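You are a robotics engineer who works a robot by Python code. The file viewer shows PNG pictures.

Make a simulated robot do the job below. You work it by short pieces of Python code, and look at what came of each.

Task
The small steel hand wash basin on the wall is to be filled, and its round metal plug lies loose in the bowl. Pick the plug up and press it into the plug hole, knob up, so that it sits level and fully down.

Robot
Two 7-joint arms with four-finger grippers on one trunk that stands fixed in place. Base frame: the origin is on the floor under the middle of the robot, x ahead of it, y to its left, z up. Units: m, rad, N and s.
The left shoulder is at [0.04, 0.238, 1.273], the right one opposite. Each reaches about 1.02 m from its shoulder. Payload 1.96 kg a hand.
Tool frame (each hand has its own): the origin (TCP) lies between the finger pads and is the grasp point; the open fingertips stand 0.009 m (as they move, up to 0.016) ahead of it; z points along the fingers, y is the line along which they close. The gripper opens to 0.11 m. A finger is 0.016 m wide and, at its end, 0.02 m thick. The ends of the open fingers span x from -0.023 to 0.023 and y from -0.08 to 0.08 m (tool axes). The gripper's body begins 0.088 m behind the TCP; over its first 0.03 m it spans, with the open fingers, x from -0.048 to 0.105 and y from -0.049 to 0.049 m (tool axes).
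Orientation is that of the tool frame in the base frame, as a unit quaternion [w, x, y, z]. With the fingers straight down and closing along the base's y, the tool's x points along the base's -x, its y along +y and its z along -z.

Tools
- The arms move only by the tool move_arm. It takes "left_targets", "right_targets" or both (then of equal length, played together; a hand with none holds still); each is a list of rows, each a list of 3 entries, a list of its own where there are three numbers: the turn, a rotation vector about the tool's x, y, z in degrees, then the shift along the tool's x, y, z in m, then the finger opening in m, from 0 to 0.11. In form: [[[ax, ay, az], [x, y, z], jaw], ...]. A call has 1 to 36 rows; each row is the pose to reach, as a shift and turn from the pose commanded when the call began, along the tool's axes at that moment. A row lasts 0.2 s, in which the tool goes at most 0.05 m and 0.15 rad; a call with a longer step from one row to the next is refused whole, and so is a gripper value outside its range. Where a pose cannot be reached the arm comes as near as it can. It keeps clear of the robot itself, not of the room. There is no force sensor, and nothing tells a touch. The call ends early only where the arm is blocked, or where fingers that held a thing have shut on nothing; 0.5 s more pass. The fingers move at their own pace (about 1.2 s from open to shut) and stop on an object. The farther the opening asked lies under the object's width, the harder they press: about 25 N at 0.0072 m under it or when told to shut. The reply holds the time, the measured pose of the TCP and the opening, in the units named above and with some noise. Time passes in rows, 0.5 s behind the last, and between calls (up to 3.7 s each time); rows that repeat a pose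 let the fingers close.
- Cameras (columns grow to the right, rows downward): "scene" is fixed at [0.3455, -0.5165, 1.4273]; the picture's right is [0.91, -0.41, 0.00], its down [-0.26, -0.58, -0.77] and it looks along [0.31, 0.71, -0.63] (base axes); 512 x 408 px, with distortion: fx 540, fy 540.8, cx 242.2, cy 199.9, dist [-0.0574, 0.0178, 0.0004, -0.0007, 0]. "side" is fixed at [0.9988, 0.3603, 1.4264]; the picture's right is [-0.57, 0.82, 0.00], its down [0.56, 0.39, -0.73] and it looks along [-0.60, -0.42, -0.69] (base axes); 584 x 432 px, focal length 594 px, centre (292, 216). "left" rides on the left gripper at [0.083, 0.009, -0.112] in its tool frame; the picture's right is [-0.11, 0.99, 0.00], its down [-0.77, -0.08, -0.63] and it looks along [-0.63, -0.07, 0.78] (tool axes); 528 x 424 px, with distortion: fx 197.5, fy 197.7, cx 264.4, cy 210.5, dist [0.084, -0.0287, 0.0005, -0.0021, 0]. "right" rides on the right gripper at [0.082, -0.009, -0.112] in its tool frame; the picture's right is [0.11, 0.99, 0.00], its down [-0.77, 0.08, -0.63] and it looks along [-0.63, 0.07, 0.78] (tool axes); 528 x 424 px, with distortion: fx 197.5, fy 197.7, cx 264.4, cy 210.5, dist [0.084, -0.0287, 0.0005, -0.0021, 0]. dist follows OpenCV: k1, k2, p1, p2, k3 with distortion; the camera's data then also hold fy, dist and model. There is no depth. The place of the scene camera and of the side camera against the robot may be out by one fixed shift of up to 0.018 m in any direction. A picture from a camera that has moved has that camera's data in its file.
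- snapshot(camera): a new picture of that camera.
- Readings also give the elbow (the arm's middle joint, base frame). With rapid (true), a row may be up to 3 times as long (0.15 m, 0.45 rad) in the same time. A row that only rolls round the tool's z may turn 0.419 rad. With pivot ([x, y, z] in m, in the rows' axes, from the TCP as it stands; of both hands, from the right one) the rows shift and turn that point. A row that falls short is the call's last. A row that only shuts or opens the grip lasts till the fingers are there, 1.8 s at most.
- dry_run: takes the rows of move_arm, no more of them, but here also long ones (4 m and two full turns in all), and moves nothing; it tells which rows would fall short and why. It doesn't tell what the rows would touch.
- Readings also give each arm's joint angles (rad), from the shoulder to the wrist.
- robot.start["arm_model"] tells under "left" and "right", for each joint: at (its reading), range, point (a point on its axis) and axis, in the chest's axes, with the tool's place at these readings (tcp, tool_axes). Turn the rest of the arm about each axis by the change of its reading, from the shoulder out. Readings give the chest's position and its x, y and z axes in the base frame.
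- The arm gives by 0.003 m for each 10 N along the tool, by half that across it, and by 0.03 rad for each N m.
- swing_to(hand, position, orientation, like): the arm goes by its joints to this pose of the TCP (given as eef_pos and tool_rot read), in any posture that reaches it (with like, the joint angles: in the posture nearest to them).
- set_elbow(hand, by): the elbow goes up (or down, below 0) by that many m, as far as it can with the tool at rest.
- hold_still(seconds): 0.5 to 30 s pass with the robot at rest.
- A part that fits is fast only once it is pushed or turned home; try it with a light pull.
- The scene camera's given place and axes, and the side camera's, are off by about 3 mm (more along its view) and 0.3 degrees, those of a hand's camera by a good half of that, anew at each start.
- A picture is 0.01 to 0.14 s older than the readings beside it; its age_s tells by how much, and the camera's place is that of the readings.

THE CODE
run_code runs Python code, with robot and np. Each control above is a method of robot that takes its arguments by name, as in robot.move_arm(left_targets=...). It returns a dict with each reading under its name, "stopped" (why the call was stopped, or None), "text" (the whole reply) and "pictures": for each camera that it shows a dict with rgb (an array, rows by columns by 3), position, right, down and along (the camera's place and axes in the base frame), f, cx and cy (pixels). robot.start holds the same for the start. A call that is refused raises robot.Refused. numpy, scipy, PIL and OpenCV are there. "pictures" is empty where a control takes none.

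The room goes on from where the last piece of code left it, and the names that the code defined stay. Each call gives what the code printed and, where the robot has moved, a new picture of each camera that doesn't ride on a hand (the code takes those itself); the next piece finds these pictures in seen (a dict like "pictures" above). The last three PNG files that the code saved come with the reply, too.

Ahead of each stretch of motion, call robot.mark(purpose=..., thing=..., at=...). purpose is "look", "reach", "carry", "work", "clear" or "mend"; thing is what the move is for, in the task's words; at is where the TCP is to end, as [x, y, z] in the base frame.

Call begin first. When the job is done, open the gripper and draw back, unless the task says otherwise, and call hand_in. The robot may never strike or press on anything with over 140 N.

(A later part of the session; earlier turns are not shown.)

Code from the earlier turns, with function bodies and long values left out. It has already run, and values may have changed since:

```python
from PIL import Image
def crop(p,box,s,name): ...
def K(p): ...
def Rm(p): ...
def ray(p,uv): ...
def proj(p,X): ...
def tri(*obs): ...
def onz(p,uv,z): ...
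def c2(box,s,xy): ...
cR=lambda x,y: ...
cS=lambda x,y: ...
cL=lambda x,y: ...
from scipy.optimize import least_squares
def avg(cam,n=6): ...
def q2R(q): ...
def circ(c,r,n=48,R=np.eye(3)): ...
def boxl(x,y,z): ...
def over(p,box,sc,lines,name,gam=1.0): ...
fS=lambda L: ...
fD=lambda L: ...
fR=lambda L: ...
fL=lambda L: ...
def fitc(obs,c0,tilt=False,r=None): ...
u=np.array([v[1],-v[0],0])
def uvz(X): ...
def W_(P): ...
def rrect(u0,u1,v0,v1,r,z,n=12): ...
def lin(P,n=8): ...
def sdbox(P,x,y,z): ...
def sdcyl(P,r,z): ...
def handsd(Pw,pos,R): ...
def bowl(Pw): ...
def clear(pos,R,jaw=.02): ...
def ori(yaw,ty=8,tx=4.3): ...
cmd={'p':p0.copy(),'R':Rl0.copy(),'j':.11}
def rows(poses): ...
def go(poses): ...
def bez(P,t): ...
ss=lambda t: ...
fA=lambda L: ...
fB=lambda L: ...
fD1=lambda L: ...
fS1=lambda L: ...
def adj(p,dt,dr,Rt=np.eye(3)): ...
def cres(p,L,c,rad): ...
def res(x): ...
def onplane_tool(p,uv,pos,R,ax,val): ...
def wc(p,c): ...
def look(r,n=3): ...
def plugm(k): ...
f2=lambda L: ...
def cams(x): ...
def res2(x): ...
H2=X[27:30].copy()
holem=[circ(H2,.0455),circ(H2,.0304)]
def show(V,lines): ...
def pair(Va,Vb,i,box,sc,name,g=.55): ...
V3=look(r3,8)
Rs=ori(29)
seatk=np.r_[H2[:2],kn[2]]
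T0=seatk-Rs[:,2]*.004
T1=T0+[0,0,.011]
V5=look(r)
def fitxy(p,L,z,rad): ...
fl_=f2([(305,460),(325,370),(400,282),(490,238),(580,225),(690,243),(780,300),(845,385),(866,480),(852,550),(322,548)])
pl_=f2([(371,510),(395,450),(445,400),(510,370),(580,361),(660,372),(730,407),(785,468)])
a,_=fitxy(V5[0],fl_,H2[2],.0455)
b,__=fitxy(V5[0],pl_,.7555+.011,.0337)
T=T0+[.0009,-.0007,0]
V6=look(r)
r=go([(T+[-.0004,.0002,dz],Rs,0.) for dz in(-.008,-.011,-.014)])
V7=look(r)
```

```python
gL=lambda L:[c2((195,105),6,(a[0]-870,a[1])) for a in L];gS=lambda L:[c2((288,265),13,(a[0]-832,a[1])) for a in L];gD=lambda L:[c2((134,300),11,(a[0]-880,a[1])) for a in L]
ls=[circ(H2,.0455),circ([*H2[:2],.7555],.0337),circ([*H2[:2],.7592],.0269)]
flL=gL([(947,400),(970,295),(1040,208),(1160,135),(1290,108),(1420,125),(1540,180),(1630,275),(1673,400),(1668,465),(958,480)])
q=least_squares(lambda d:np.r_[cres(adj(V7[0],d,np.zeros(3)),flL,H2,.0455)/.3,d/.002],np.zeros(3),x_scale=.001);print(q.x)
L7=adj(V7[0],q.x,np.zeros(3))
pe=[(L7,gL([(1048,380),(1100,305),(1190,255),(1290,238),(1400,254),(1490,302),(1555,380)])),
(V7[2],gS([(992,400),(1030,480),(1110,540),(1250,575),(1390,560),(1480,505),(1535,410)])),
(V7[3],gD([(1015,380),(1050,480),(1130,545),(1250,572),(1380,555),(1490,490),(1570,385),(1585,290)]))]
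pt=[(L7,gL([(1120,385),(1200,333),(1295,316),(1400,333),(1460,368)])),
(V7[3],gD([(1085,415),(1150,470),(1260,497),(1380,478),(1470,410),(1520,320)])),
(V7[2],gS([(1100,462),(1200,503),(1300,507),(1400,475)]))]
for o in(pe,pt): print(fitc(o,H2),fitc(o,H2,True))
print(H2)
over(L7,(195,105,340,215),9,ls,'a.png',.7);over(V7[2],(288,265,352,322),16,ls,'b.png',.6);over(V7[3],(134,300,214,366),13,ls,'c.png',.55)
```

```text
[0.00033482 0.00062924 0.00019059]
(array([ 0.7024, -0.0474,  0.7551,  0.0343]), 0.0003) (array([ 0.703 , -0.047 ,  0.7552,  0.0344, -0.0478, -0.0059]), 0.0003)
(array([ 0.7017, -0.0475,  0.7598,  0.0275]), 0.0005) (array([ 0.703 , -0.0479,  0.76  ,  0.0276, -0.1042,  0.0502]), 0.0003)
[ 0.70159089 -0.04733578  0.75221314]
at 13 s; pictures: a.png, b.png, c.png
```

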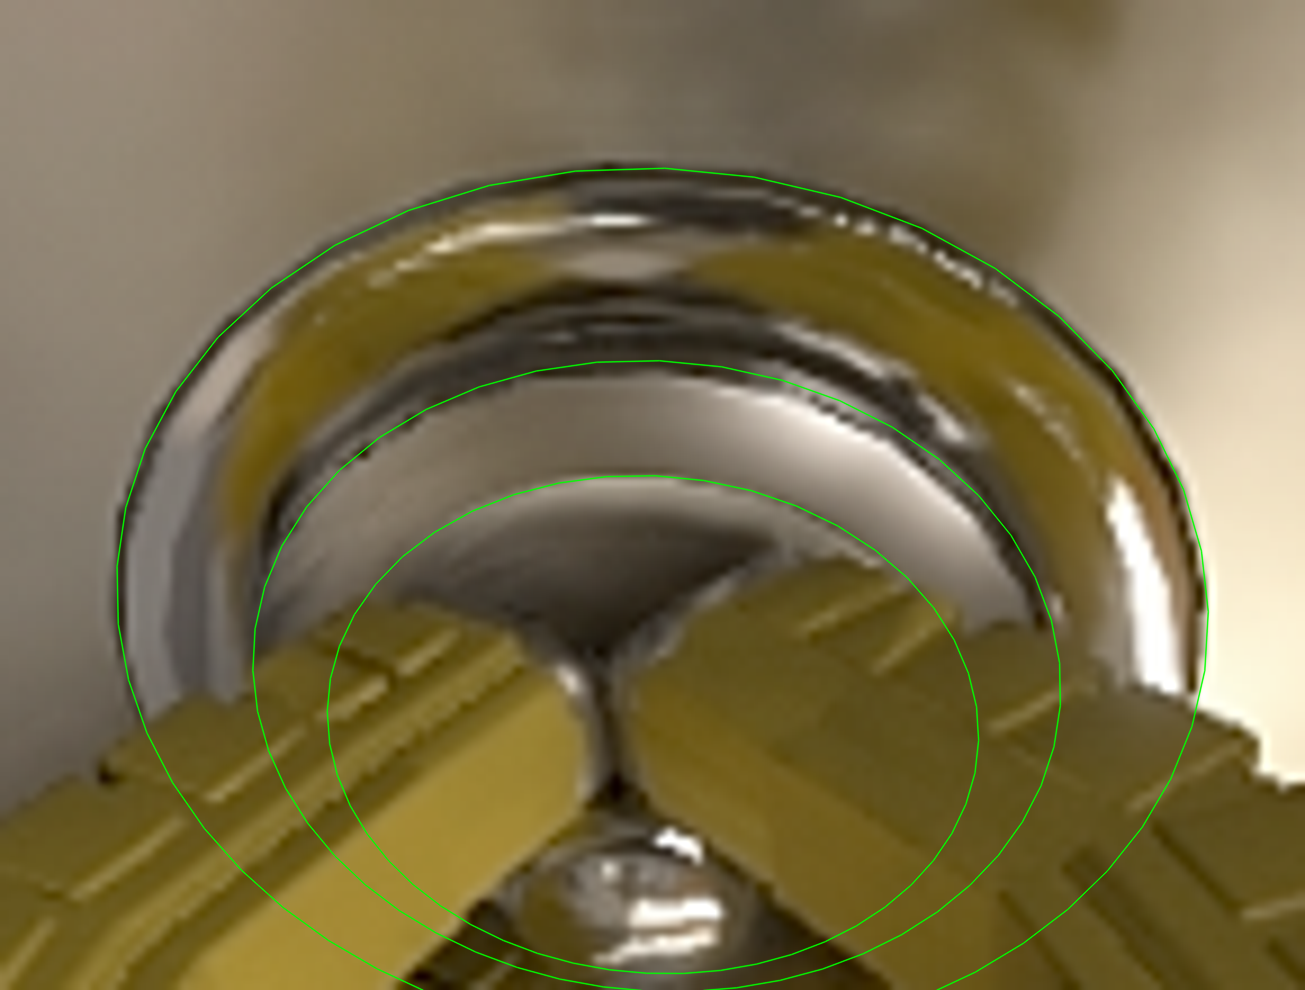

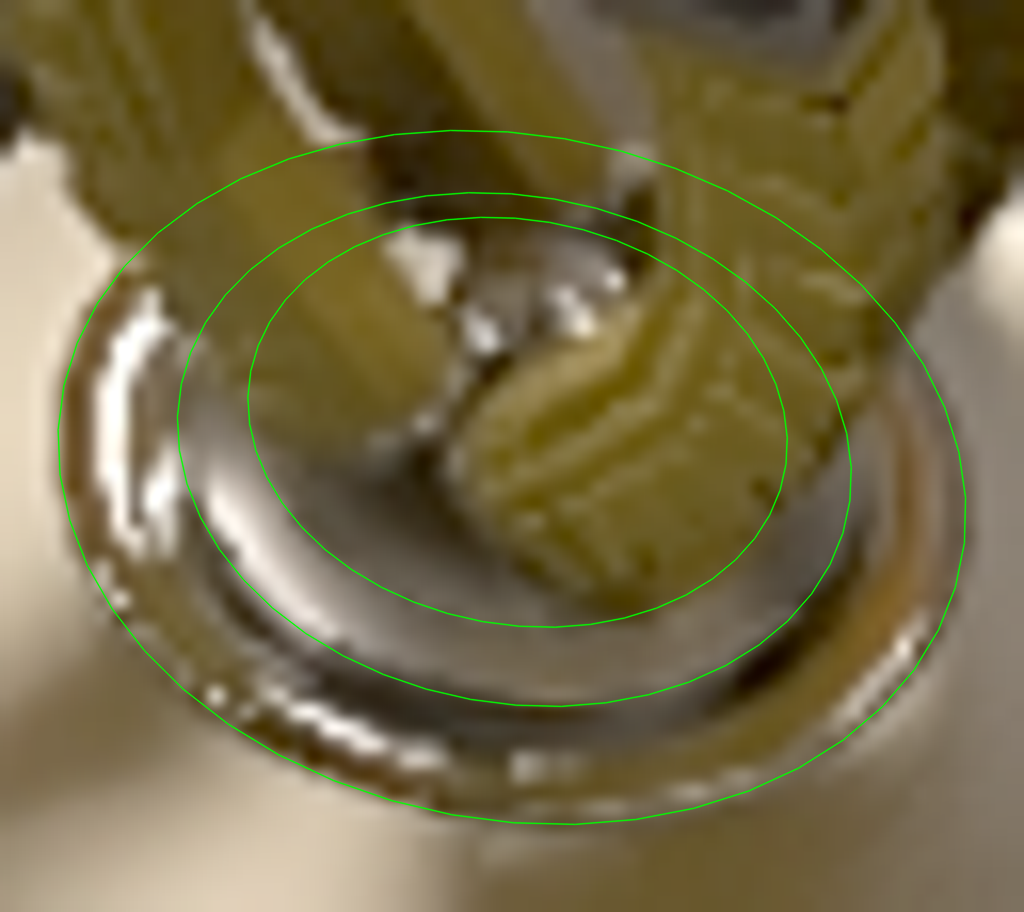

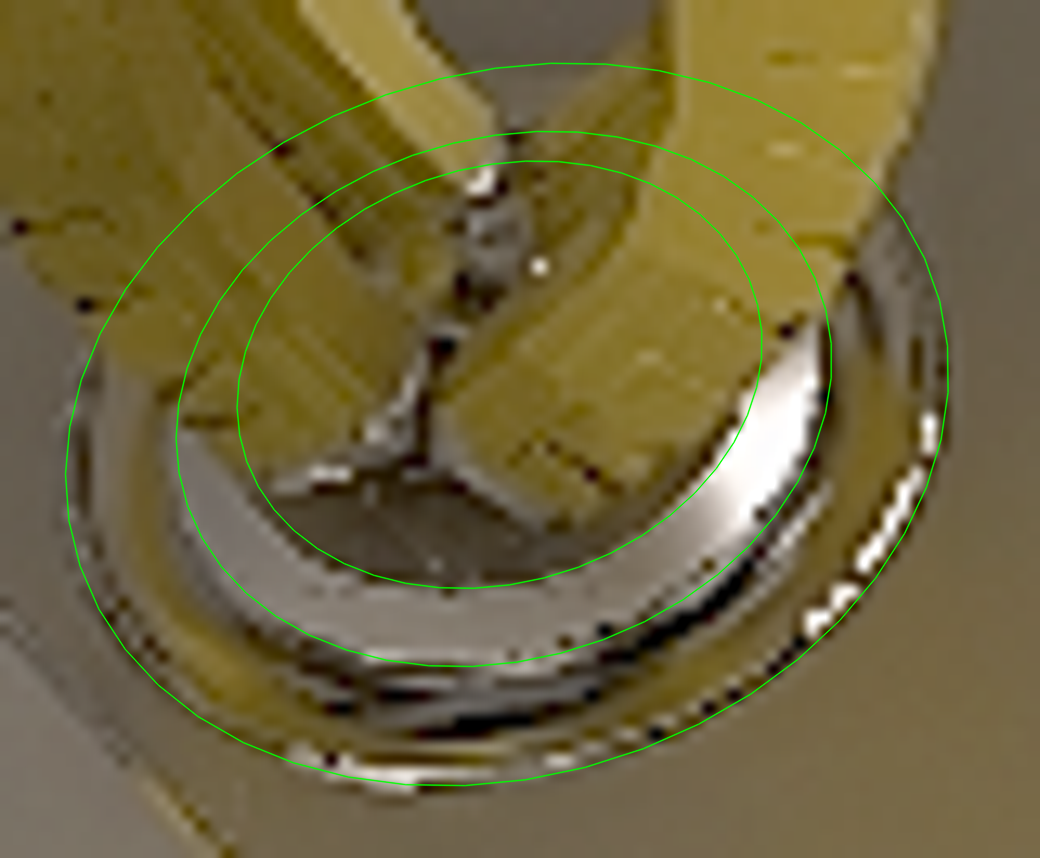

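```python
robot.mark(purpose='work',thing='plug (light pull to check it)',at=(T+[0,0,.002]).tolist())
r=go([(T+[-.0002,.0002,dz],Rs,0.) for dz in(-.008,-.003,0,.0018)])
V8=look(r,5);r8=r
pair(V6,V8,0,(195,105,340,240),6,'a.png',.7)
pair(V7,V8,2,(288,265,352,322),13,'b.png')
pair(V7,V8,3,(134,300,214,366),11,'c.png')
```

```text
stopped None pos [0.7014, -0.0479, 0.7781] err [-0.0003 -0.0001 -0.0013] rot err [-0.01 -0.02 -0.06] grip 0.0016
left [ 0.6082 -0.0805  0.8773] [0. 0. 0.]
right [ 0.6012 -0.312   1.1354] [0. 0. 0.]
scene [ 0.3455 -0.5165  1.4273] [0. 0. 0.]
side [0.9988 0.3603 1.4264] [0. 0. 0.]
at 14 s; pictures: scene, side, a.png, b.png, c.png
```

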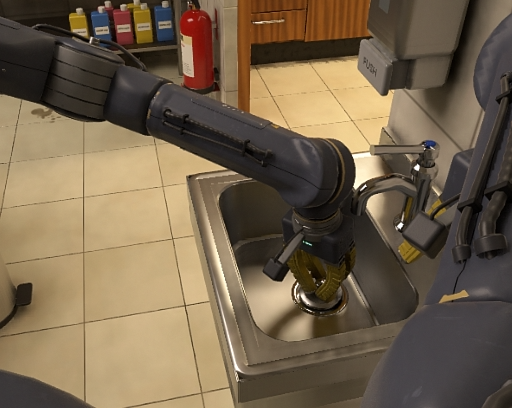

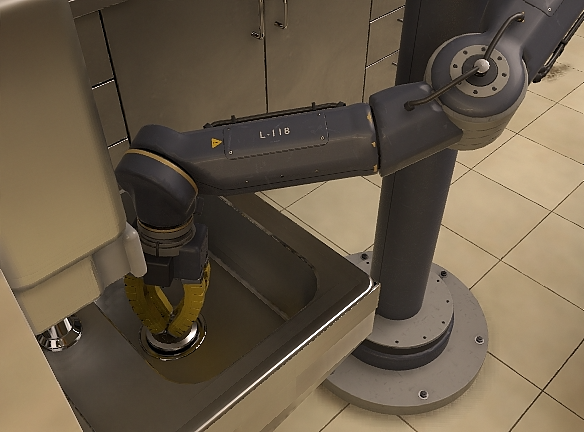

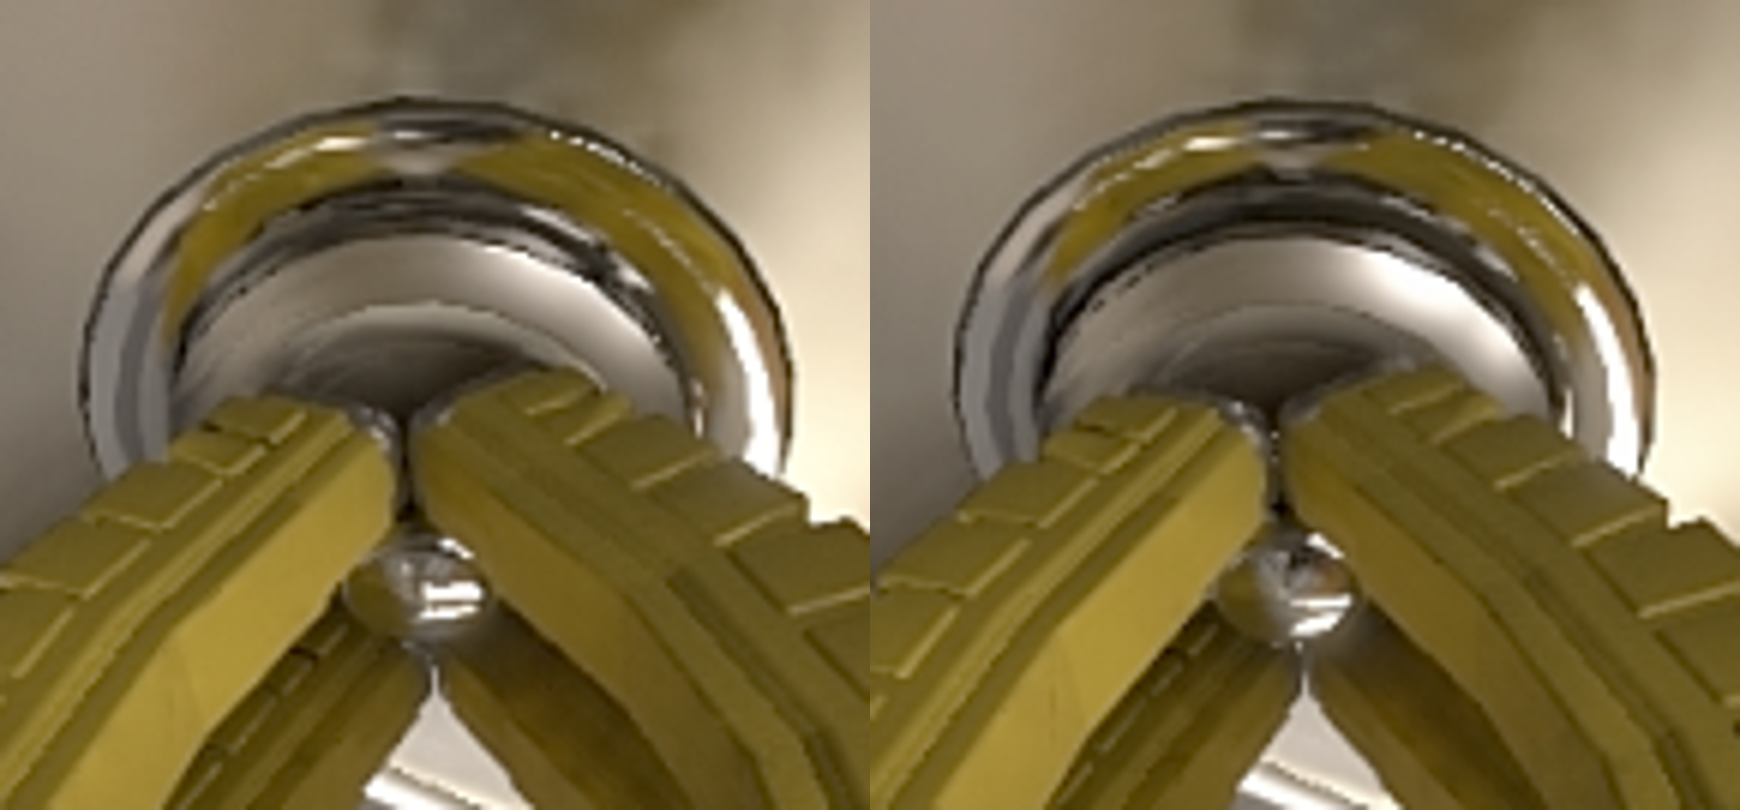

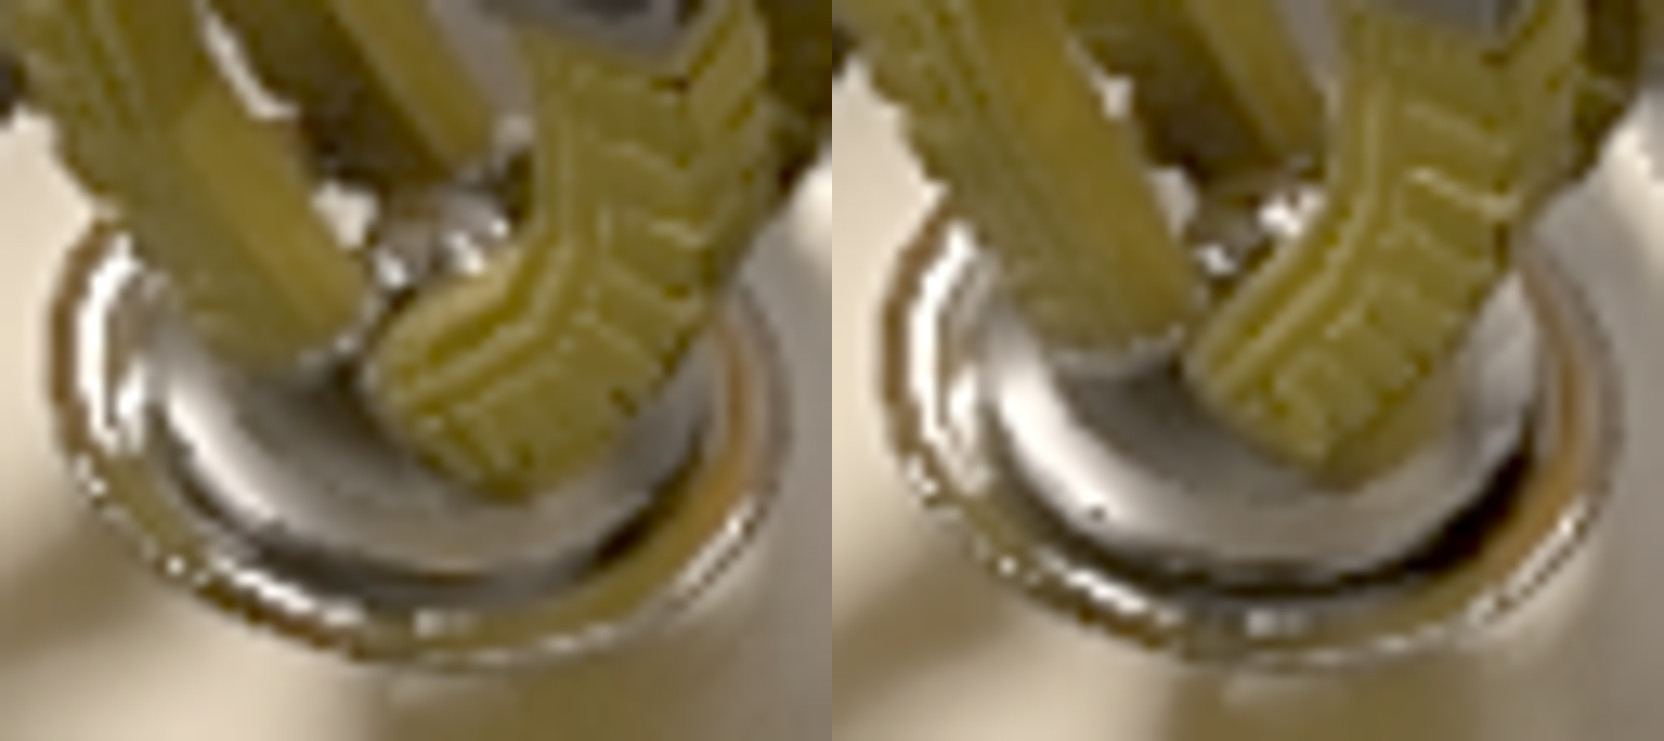

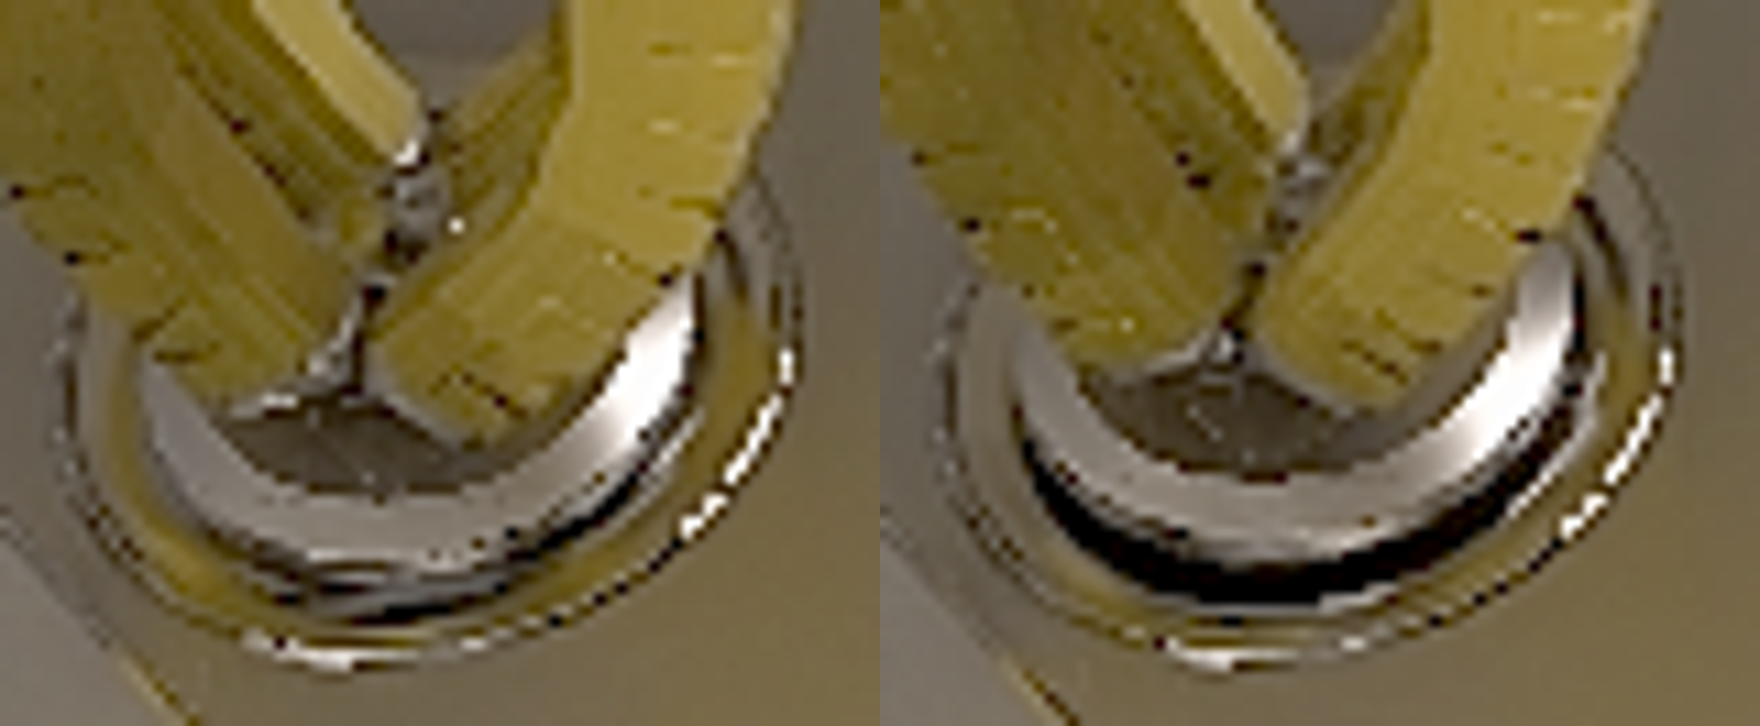

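```python
from scipy.ndimage import map_coordinates,gaussian_filter
def gray(p,g=.6): return ((p['rgb'].astype(np.float32).mean(2)/255)**g).astype(np.float32)
def shift(pa,pb,box,guess):
    A=gaussian_filter(gray(pa),.7);Bm=gaussian_filter(gray(pb),.7)
    yy,xx=np.mgrid[box[1]:box[3],box[0]:box[2]];a=A[yy,xx].ravel()
    f=lambda q:map_coordinates(Bm,[yy.ravel()+q[1],xx.ravel()+q[0]],order=3,output=float)*q[2]+q[3]-a
    return least_squares(f,[*guess,1,0],loss='soft_l1',f_scale=.02,diff_step=None).x[:2]
for nm_,V,dz in[('V6',V6,-.0125),('V7',V7,-.016),('V8',V8,-.0095)]:
    J=[];y=[]
    for i,box,P3 in[(2,(300,225,350,258),T1-Rs[:,2]*.12+Rs[:,0]*.028),(3,(148,245,205,280),T1-Rs[:,2]*.12-Rs[:,0]*.04),(1,(430,125,500,175),T1-Rs[:,2]*.12+Rs[:,0]*.028-Rs[:,1]*.03)]:
        Ji=np.array([(proj(V[i],P3+e*.001)-proj(V[i],P3))[0] for e in np.eye(3)]).T
        sh=shift(V5[i],V[i],box,Ji@[0,0,dz*1000]);J.append(Ji);y.append(sh)
    sol=np.linalg.lstsq(np.vstack(J[:2]),np.concatenate(y[:2]),rcond=None);print(nm_,'hand shift mm vs V5',sol[0].round(2),sol[1],np.round(y,2))
print('cmd V8',(cmd['p']-T1)*1000)
def strip(Vs,i,box,sc,name,g=.55,cols=2):
    ims=[]
    for V in Vs:
        im=Image.fromarray((255*(V[i]['rgb']/255.)**g).astype(np.uint8)).crop(box); ims.append(np.array(im.resize((im.width*sc,im.height*sc),Image.BICUBIC)))
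    Image.fromarray(np.vstack([np.hstack(ims[k:k+cols]) for k in range(0,len(ims),cols)])).save(name)
strip([V5,V6,V7,V8],1,(372,98,440,160),11,'a.png')
strip([V3,V5,V7,V8],0,(210,125,325,220),7,'b.png',.7)
```

```text
V6 hand shift mm vs V5 [  1.61  -0.57 -12.25] [0.0780271] [[  0.32   6.36]
 [  0.14   7.92]
 [-11.06  -2.21]]
V7 hand shift mm vs V5 [  1.55  -0.93 -15.2 ] [0.06975044] [[  0.25   8.09]
 [  0.36   9.49]
 [-13.22  -3.22]]
V8 hand shift mm vs V5 [ 0.4  -0.74 -9.9 ] [0.07255703] [[-0.25  5.44]
 [ 0.47  5.82]
 [-8.3  -2.65]]
cmd V8 [ 0.7 -0.5 -9.2]
at 14 s; pictures: a.png, b.png
```

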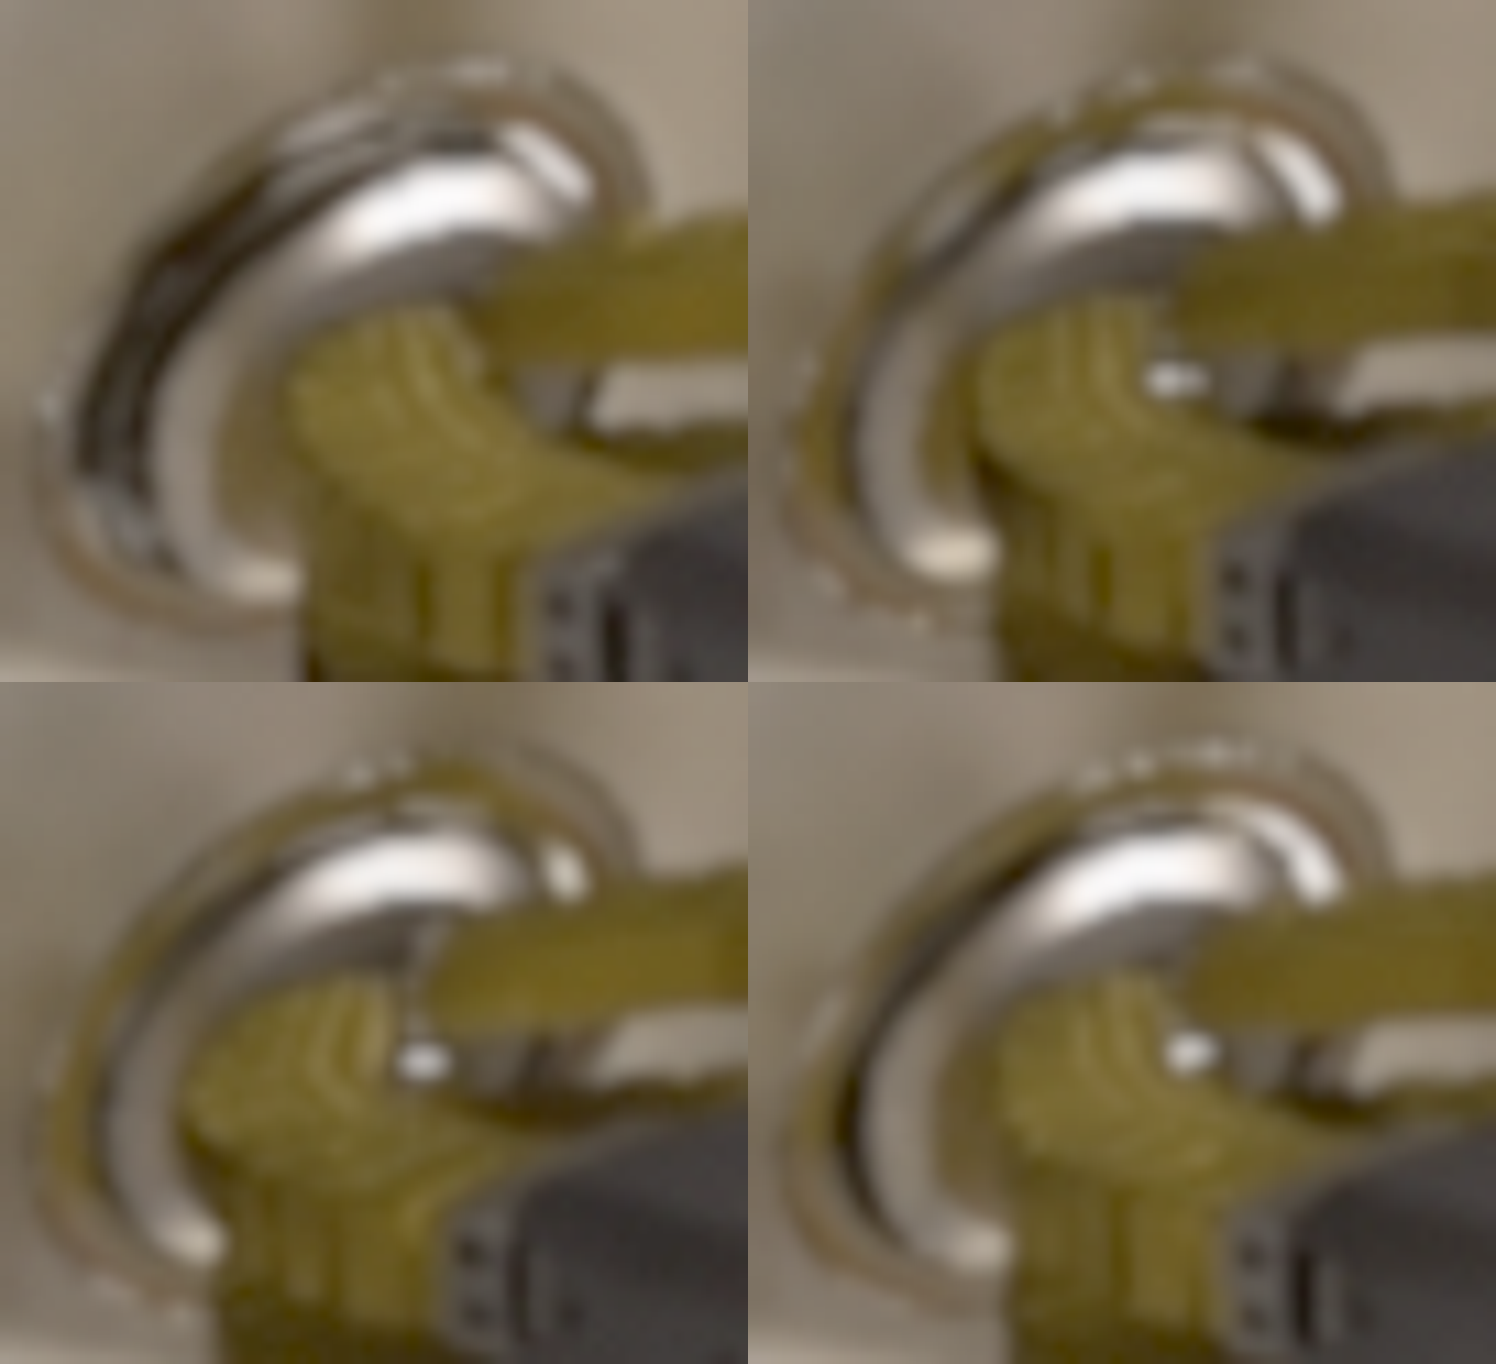

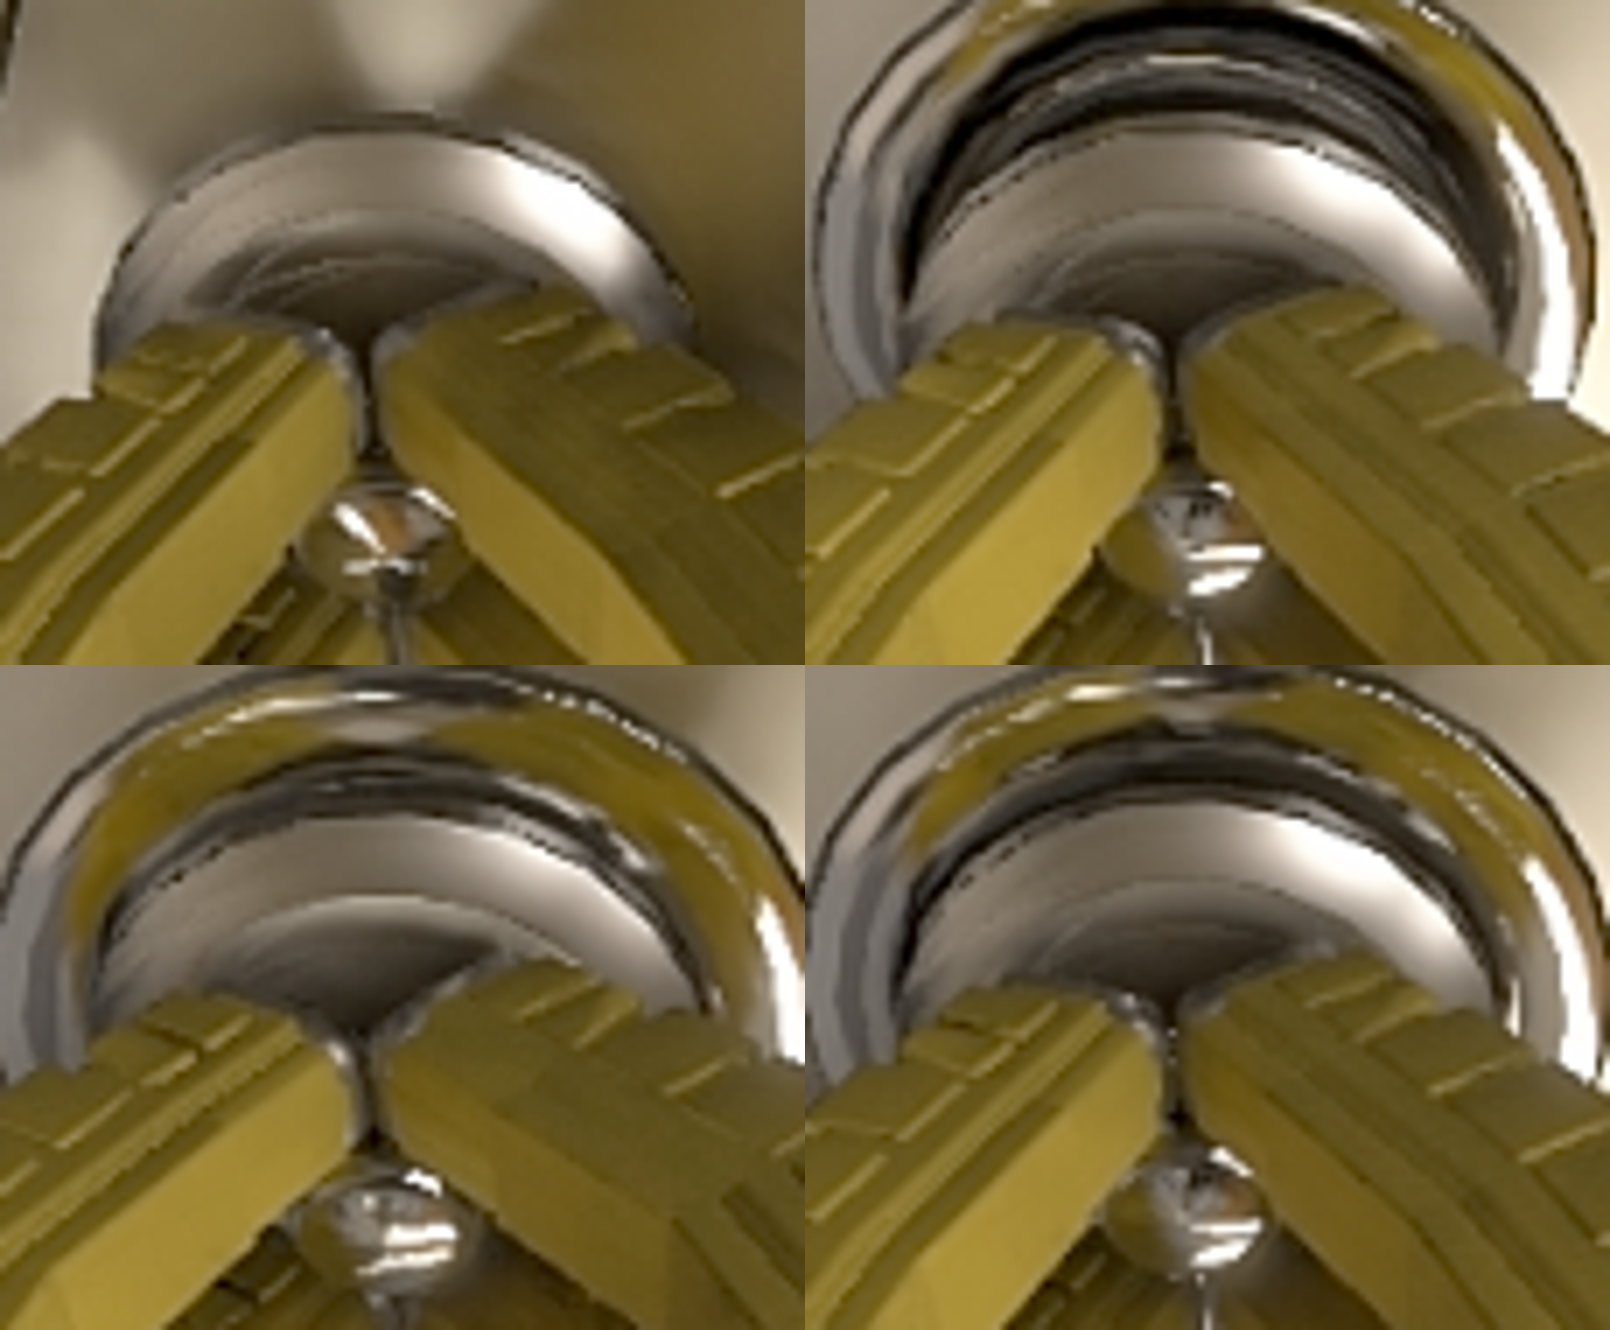

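```python
T=T0+[.0012,-.0007,0]; hd=Rs[:,2]*[1,1,0];hd/=np.linalg.norm(hd)
def at(dz): return (T+[0,0,dz]+hd*.11*max(0,-dz-.001)-u*.1*max(0,dz-.008),Rs,0.)
print(clear(*at(.02)),clear(*at(-.008)))
robot.mark(purpose='work',thing='plug into the plug hole',at=at(-.007)[0].tolist())
r=go([at(dz) for dz in(.008,.016,.02,.015,.008,.003,-.001,-.005,-.010,-.015,-.019,-.020)])
V9=look(r,5);r9=r
pair(V7,V9,0,(195,105,340,240),6,'a.png',.7)
pair(V7,V9,2,(288,265,352,322),13,'b.png')
pair(V7,V9,3,(134,300,214,366),11,'c.png')
```

```text
{'spout': 0.0095, 'lever': 0.021, 'cam': 0.0323, 'body': 0.0391} {'spout': 0.0109, 'lever': 0.0234, 'cam': 0.024, 'body': 0.0344}
stopped None pos [0.7032, -0.0491, 0.7681] err [-0.001  -0.0011  0.0105] rot err [-0.   -0.02 -0.17] grip 0.0099
left [ 0.6126 -0.0817  0.8676] [0. 0. 0.]
right [ 0.6013 -0.3128  1.1361] [0. 0. 0.]
scene [ 0.3455 -0.5165  1.4273] [0. 0. 0.]
side [0.9988 0.3603 1.4264] [0. 0. 0.]
at 16 s; pictures: scene, side, a.png, b.png, c.png
```

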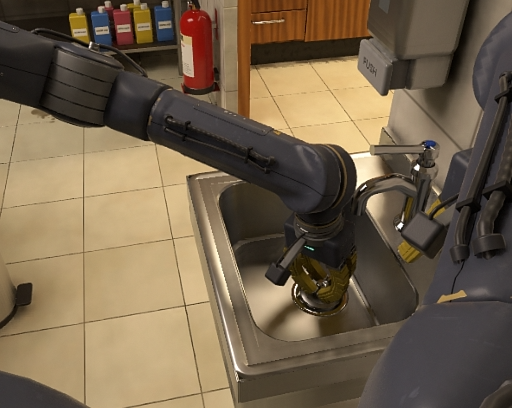

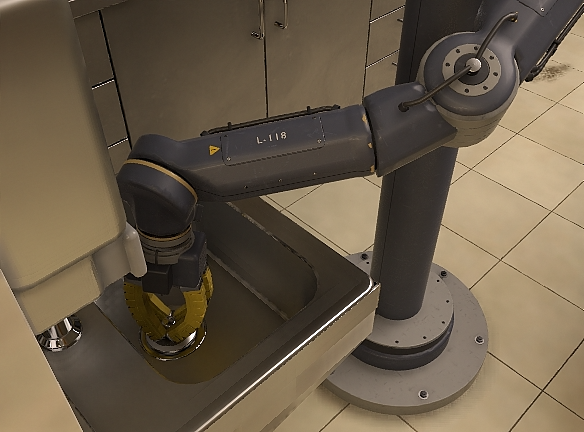

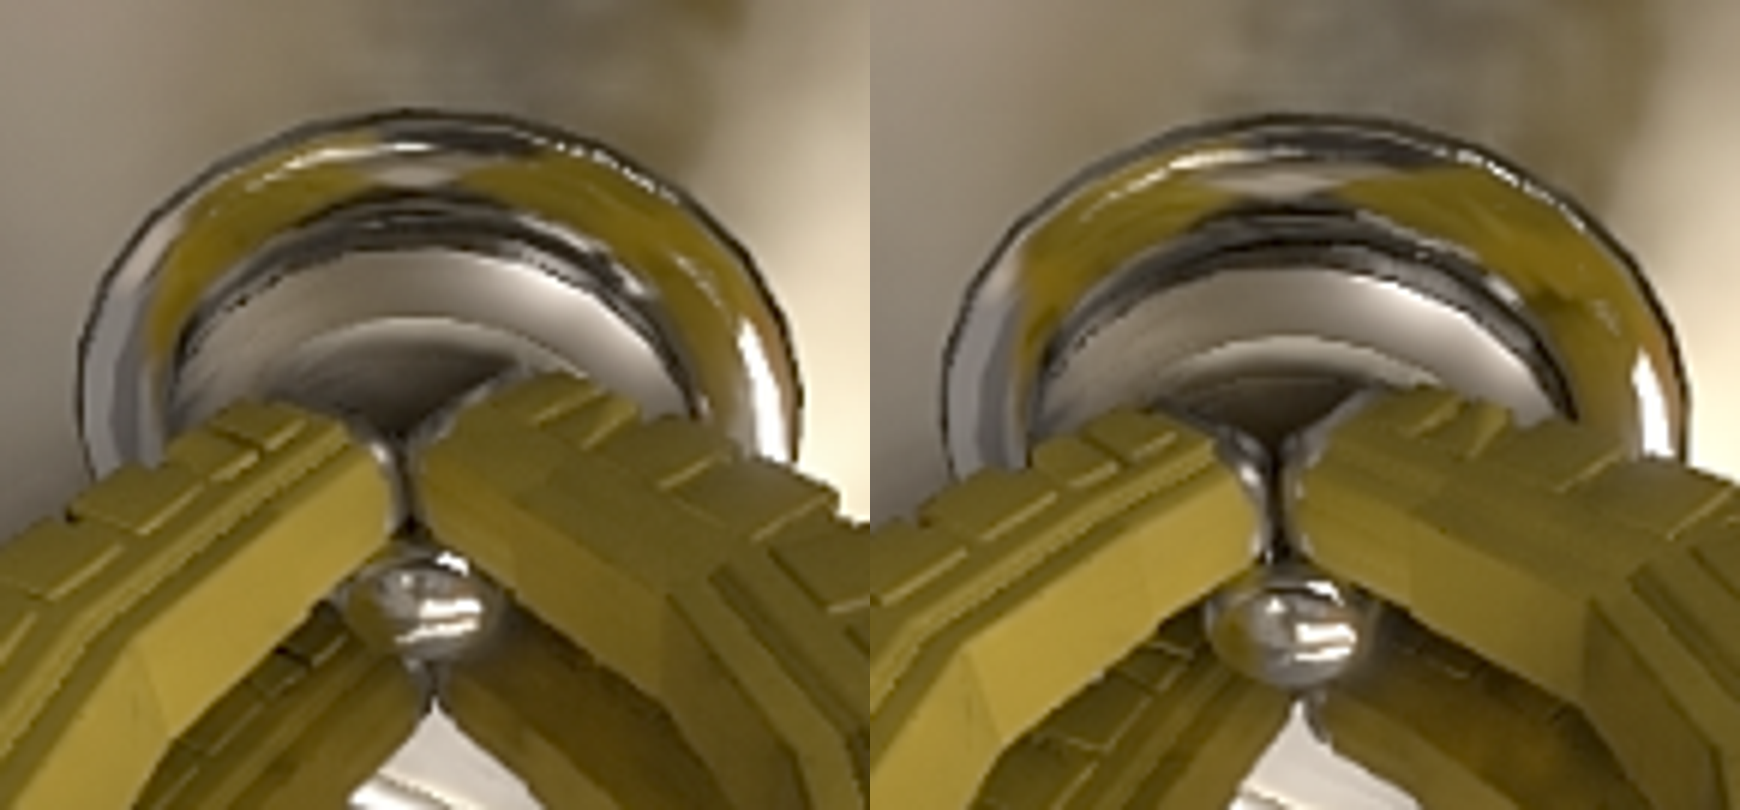

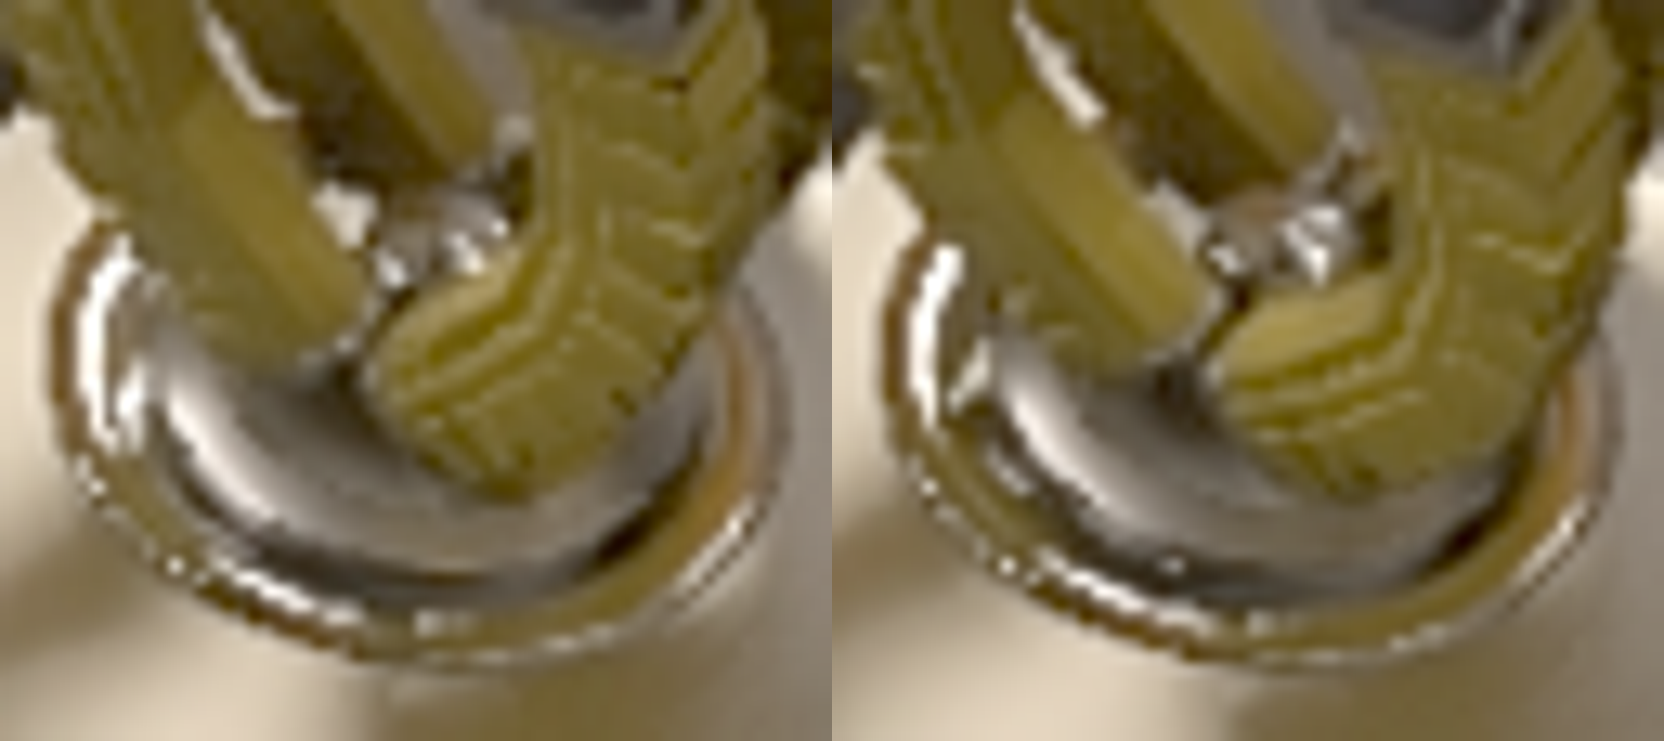

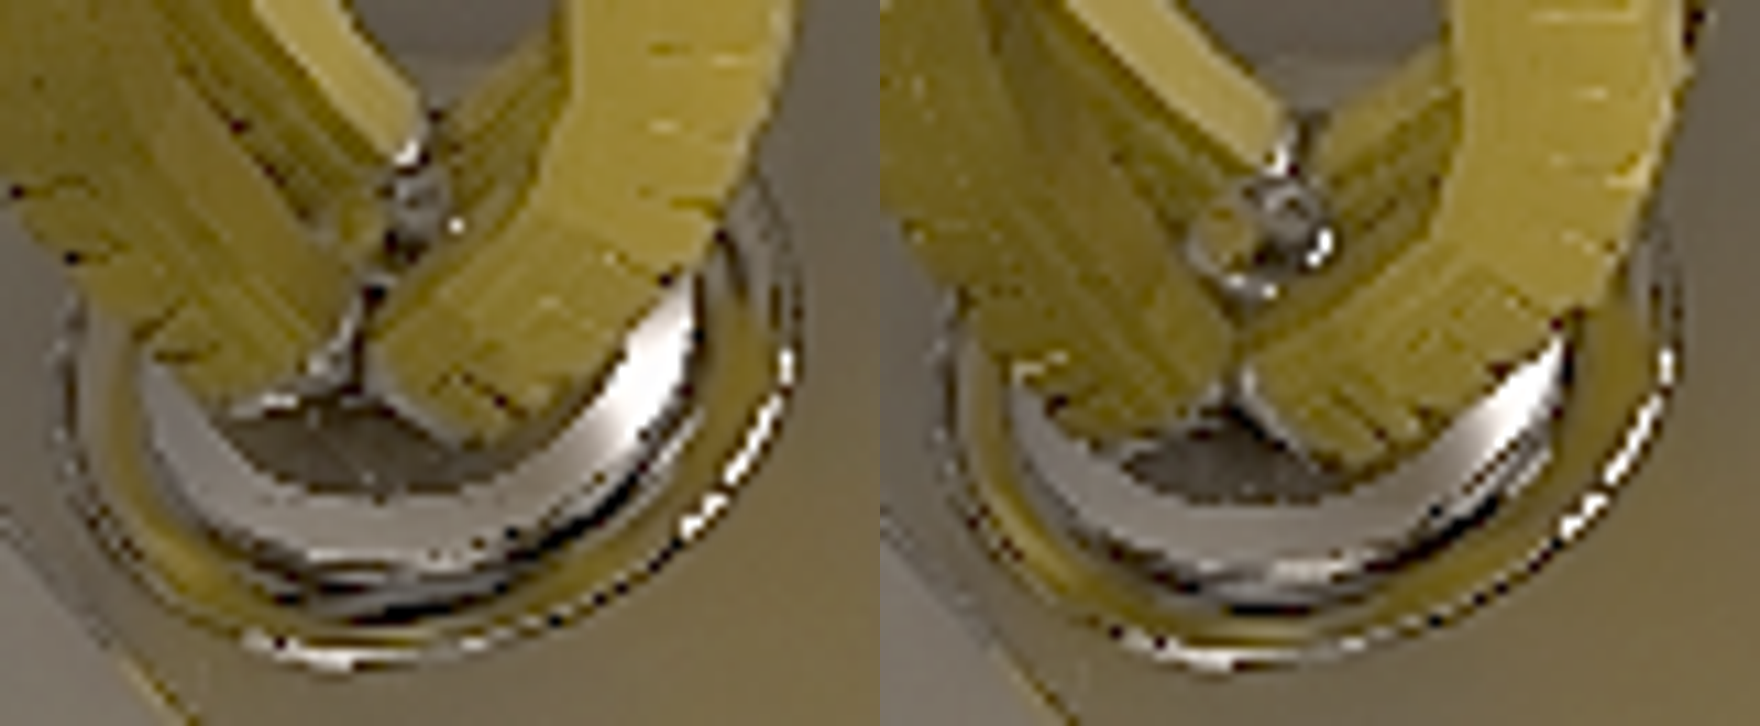

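```python
over(V9[0],(195,110,340,230),9,[],'a.png',.7);over(V9[2],(288,270,352,322),20,[],'b.png',.6);over(V9[3],(134,305,214,366),16,[],'c.png',.55)
```

```text
at 16 s; pictures: a.png, b.png, c.png
```

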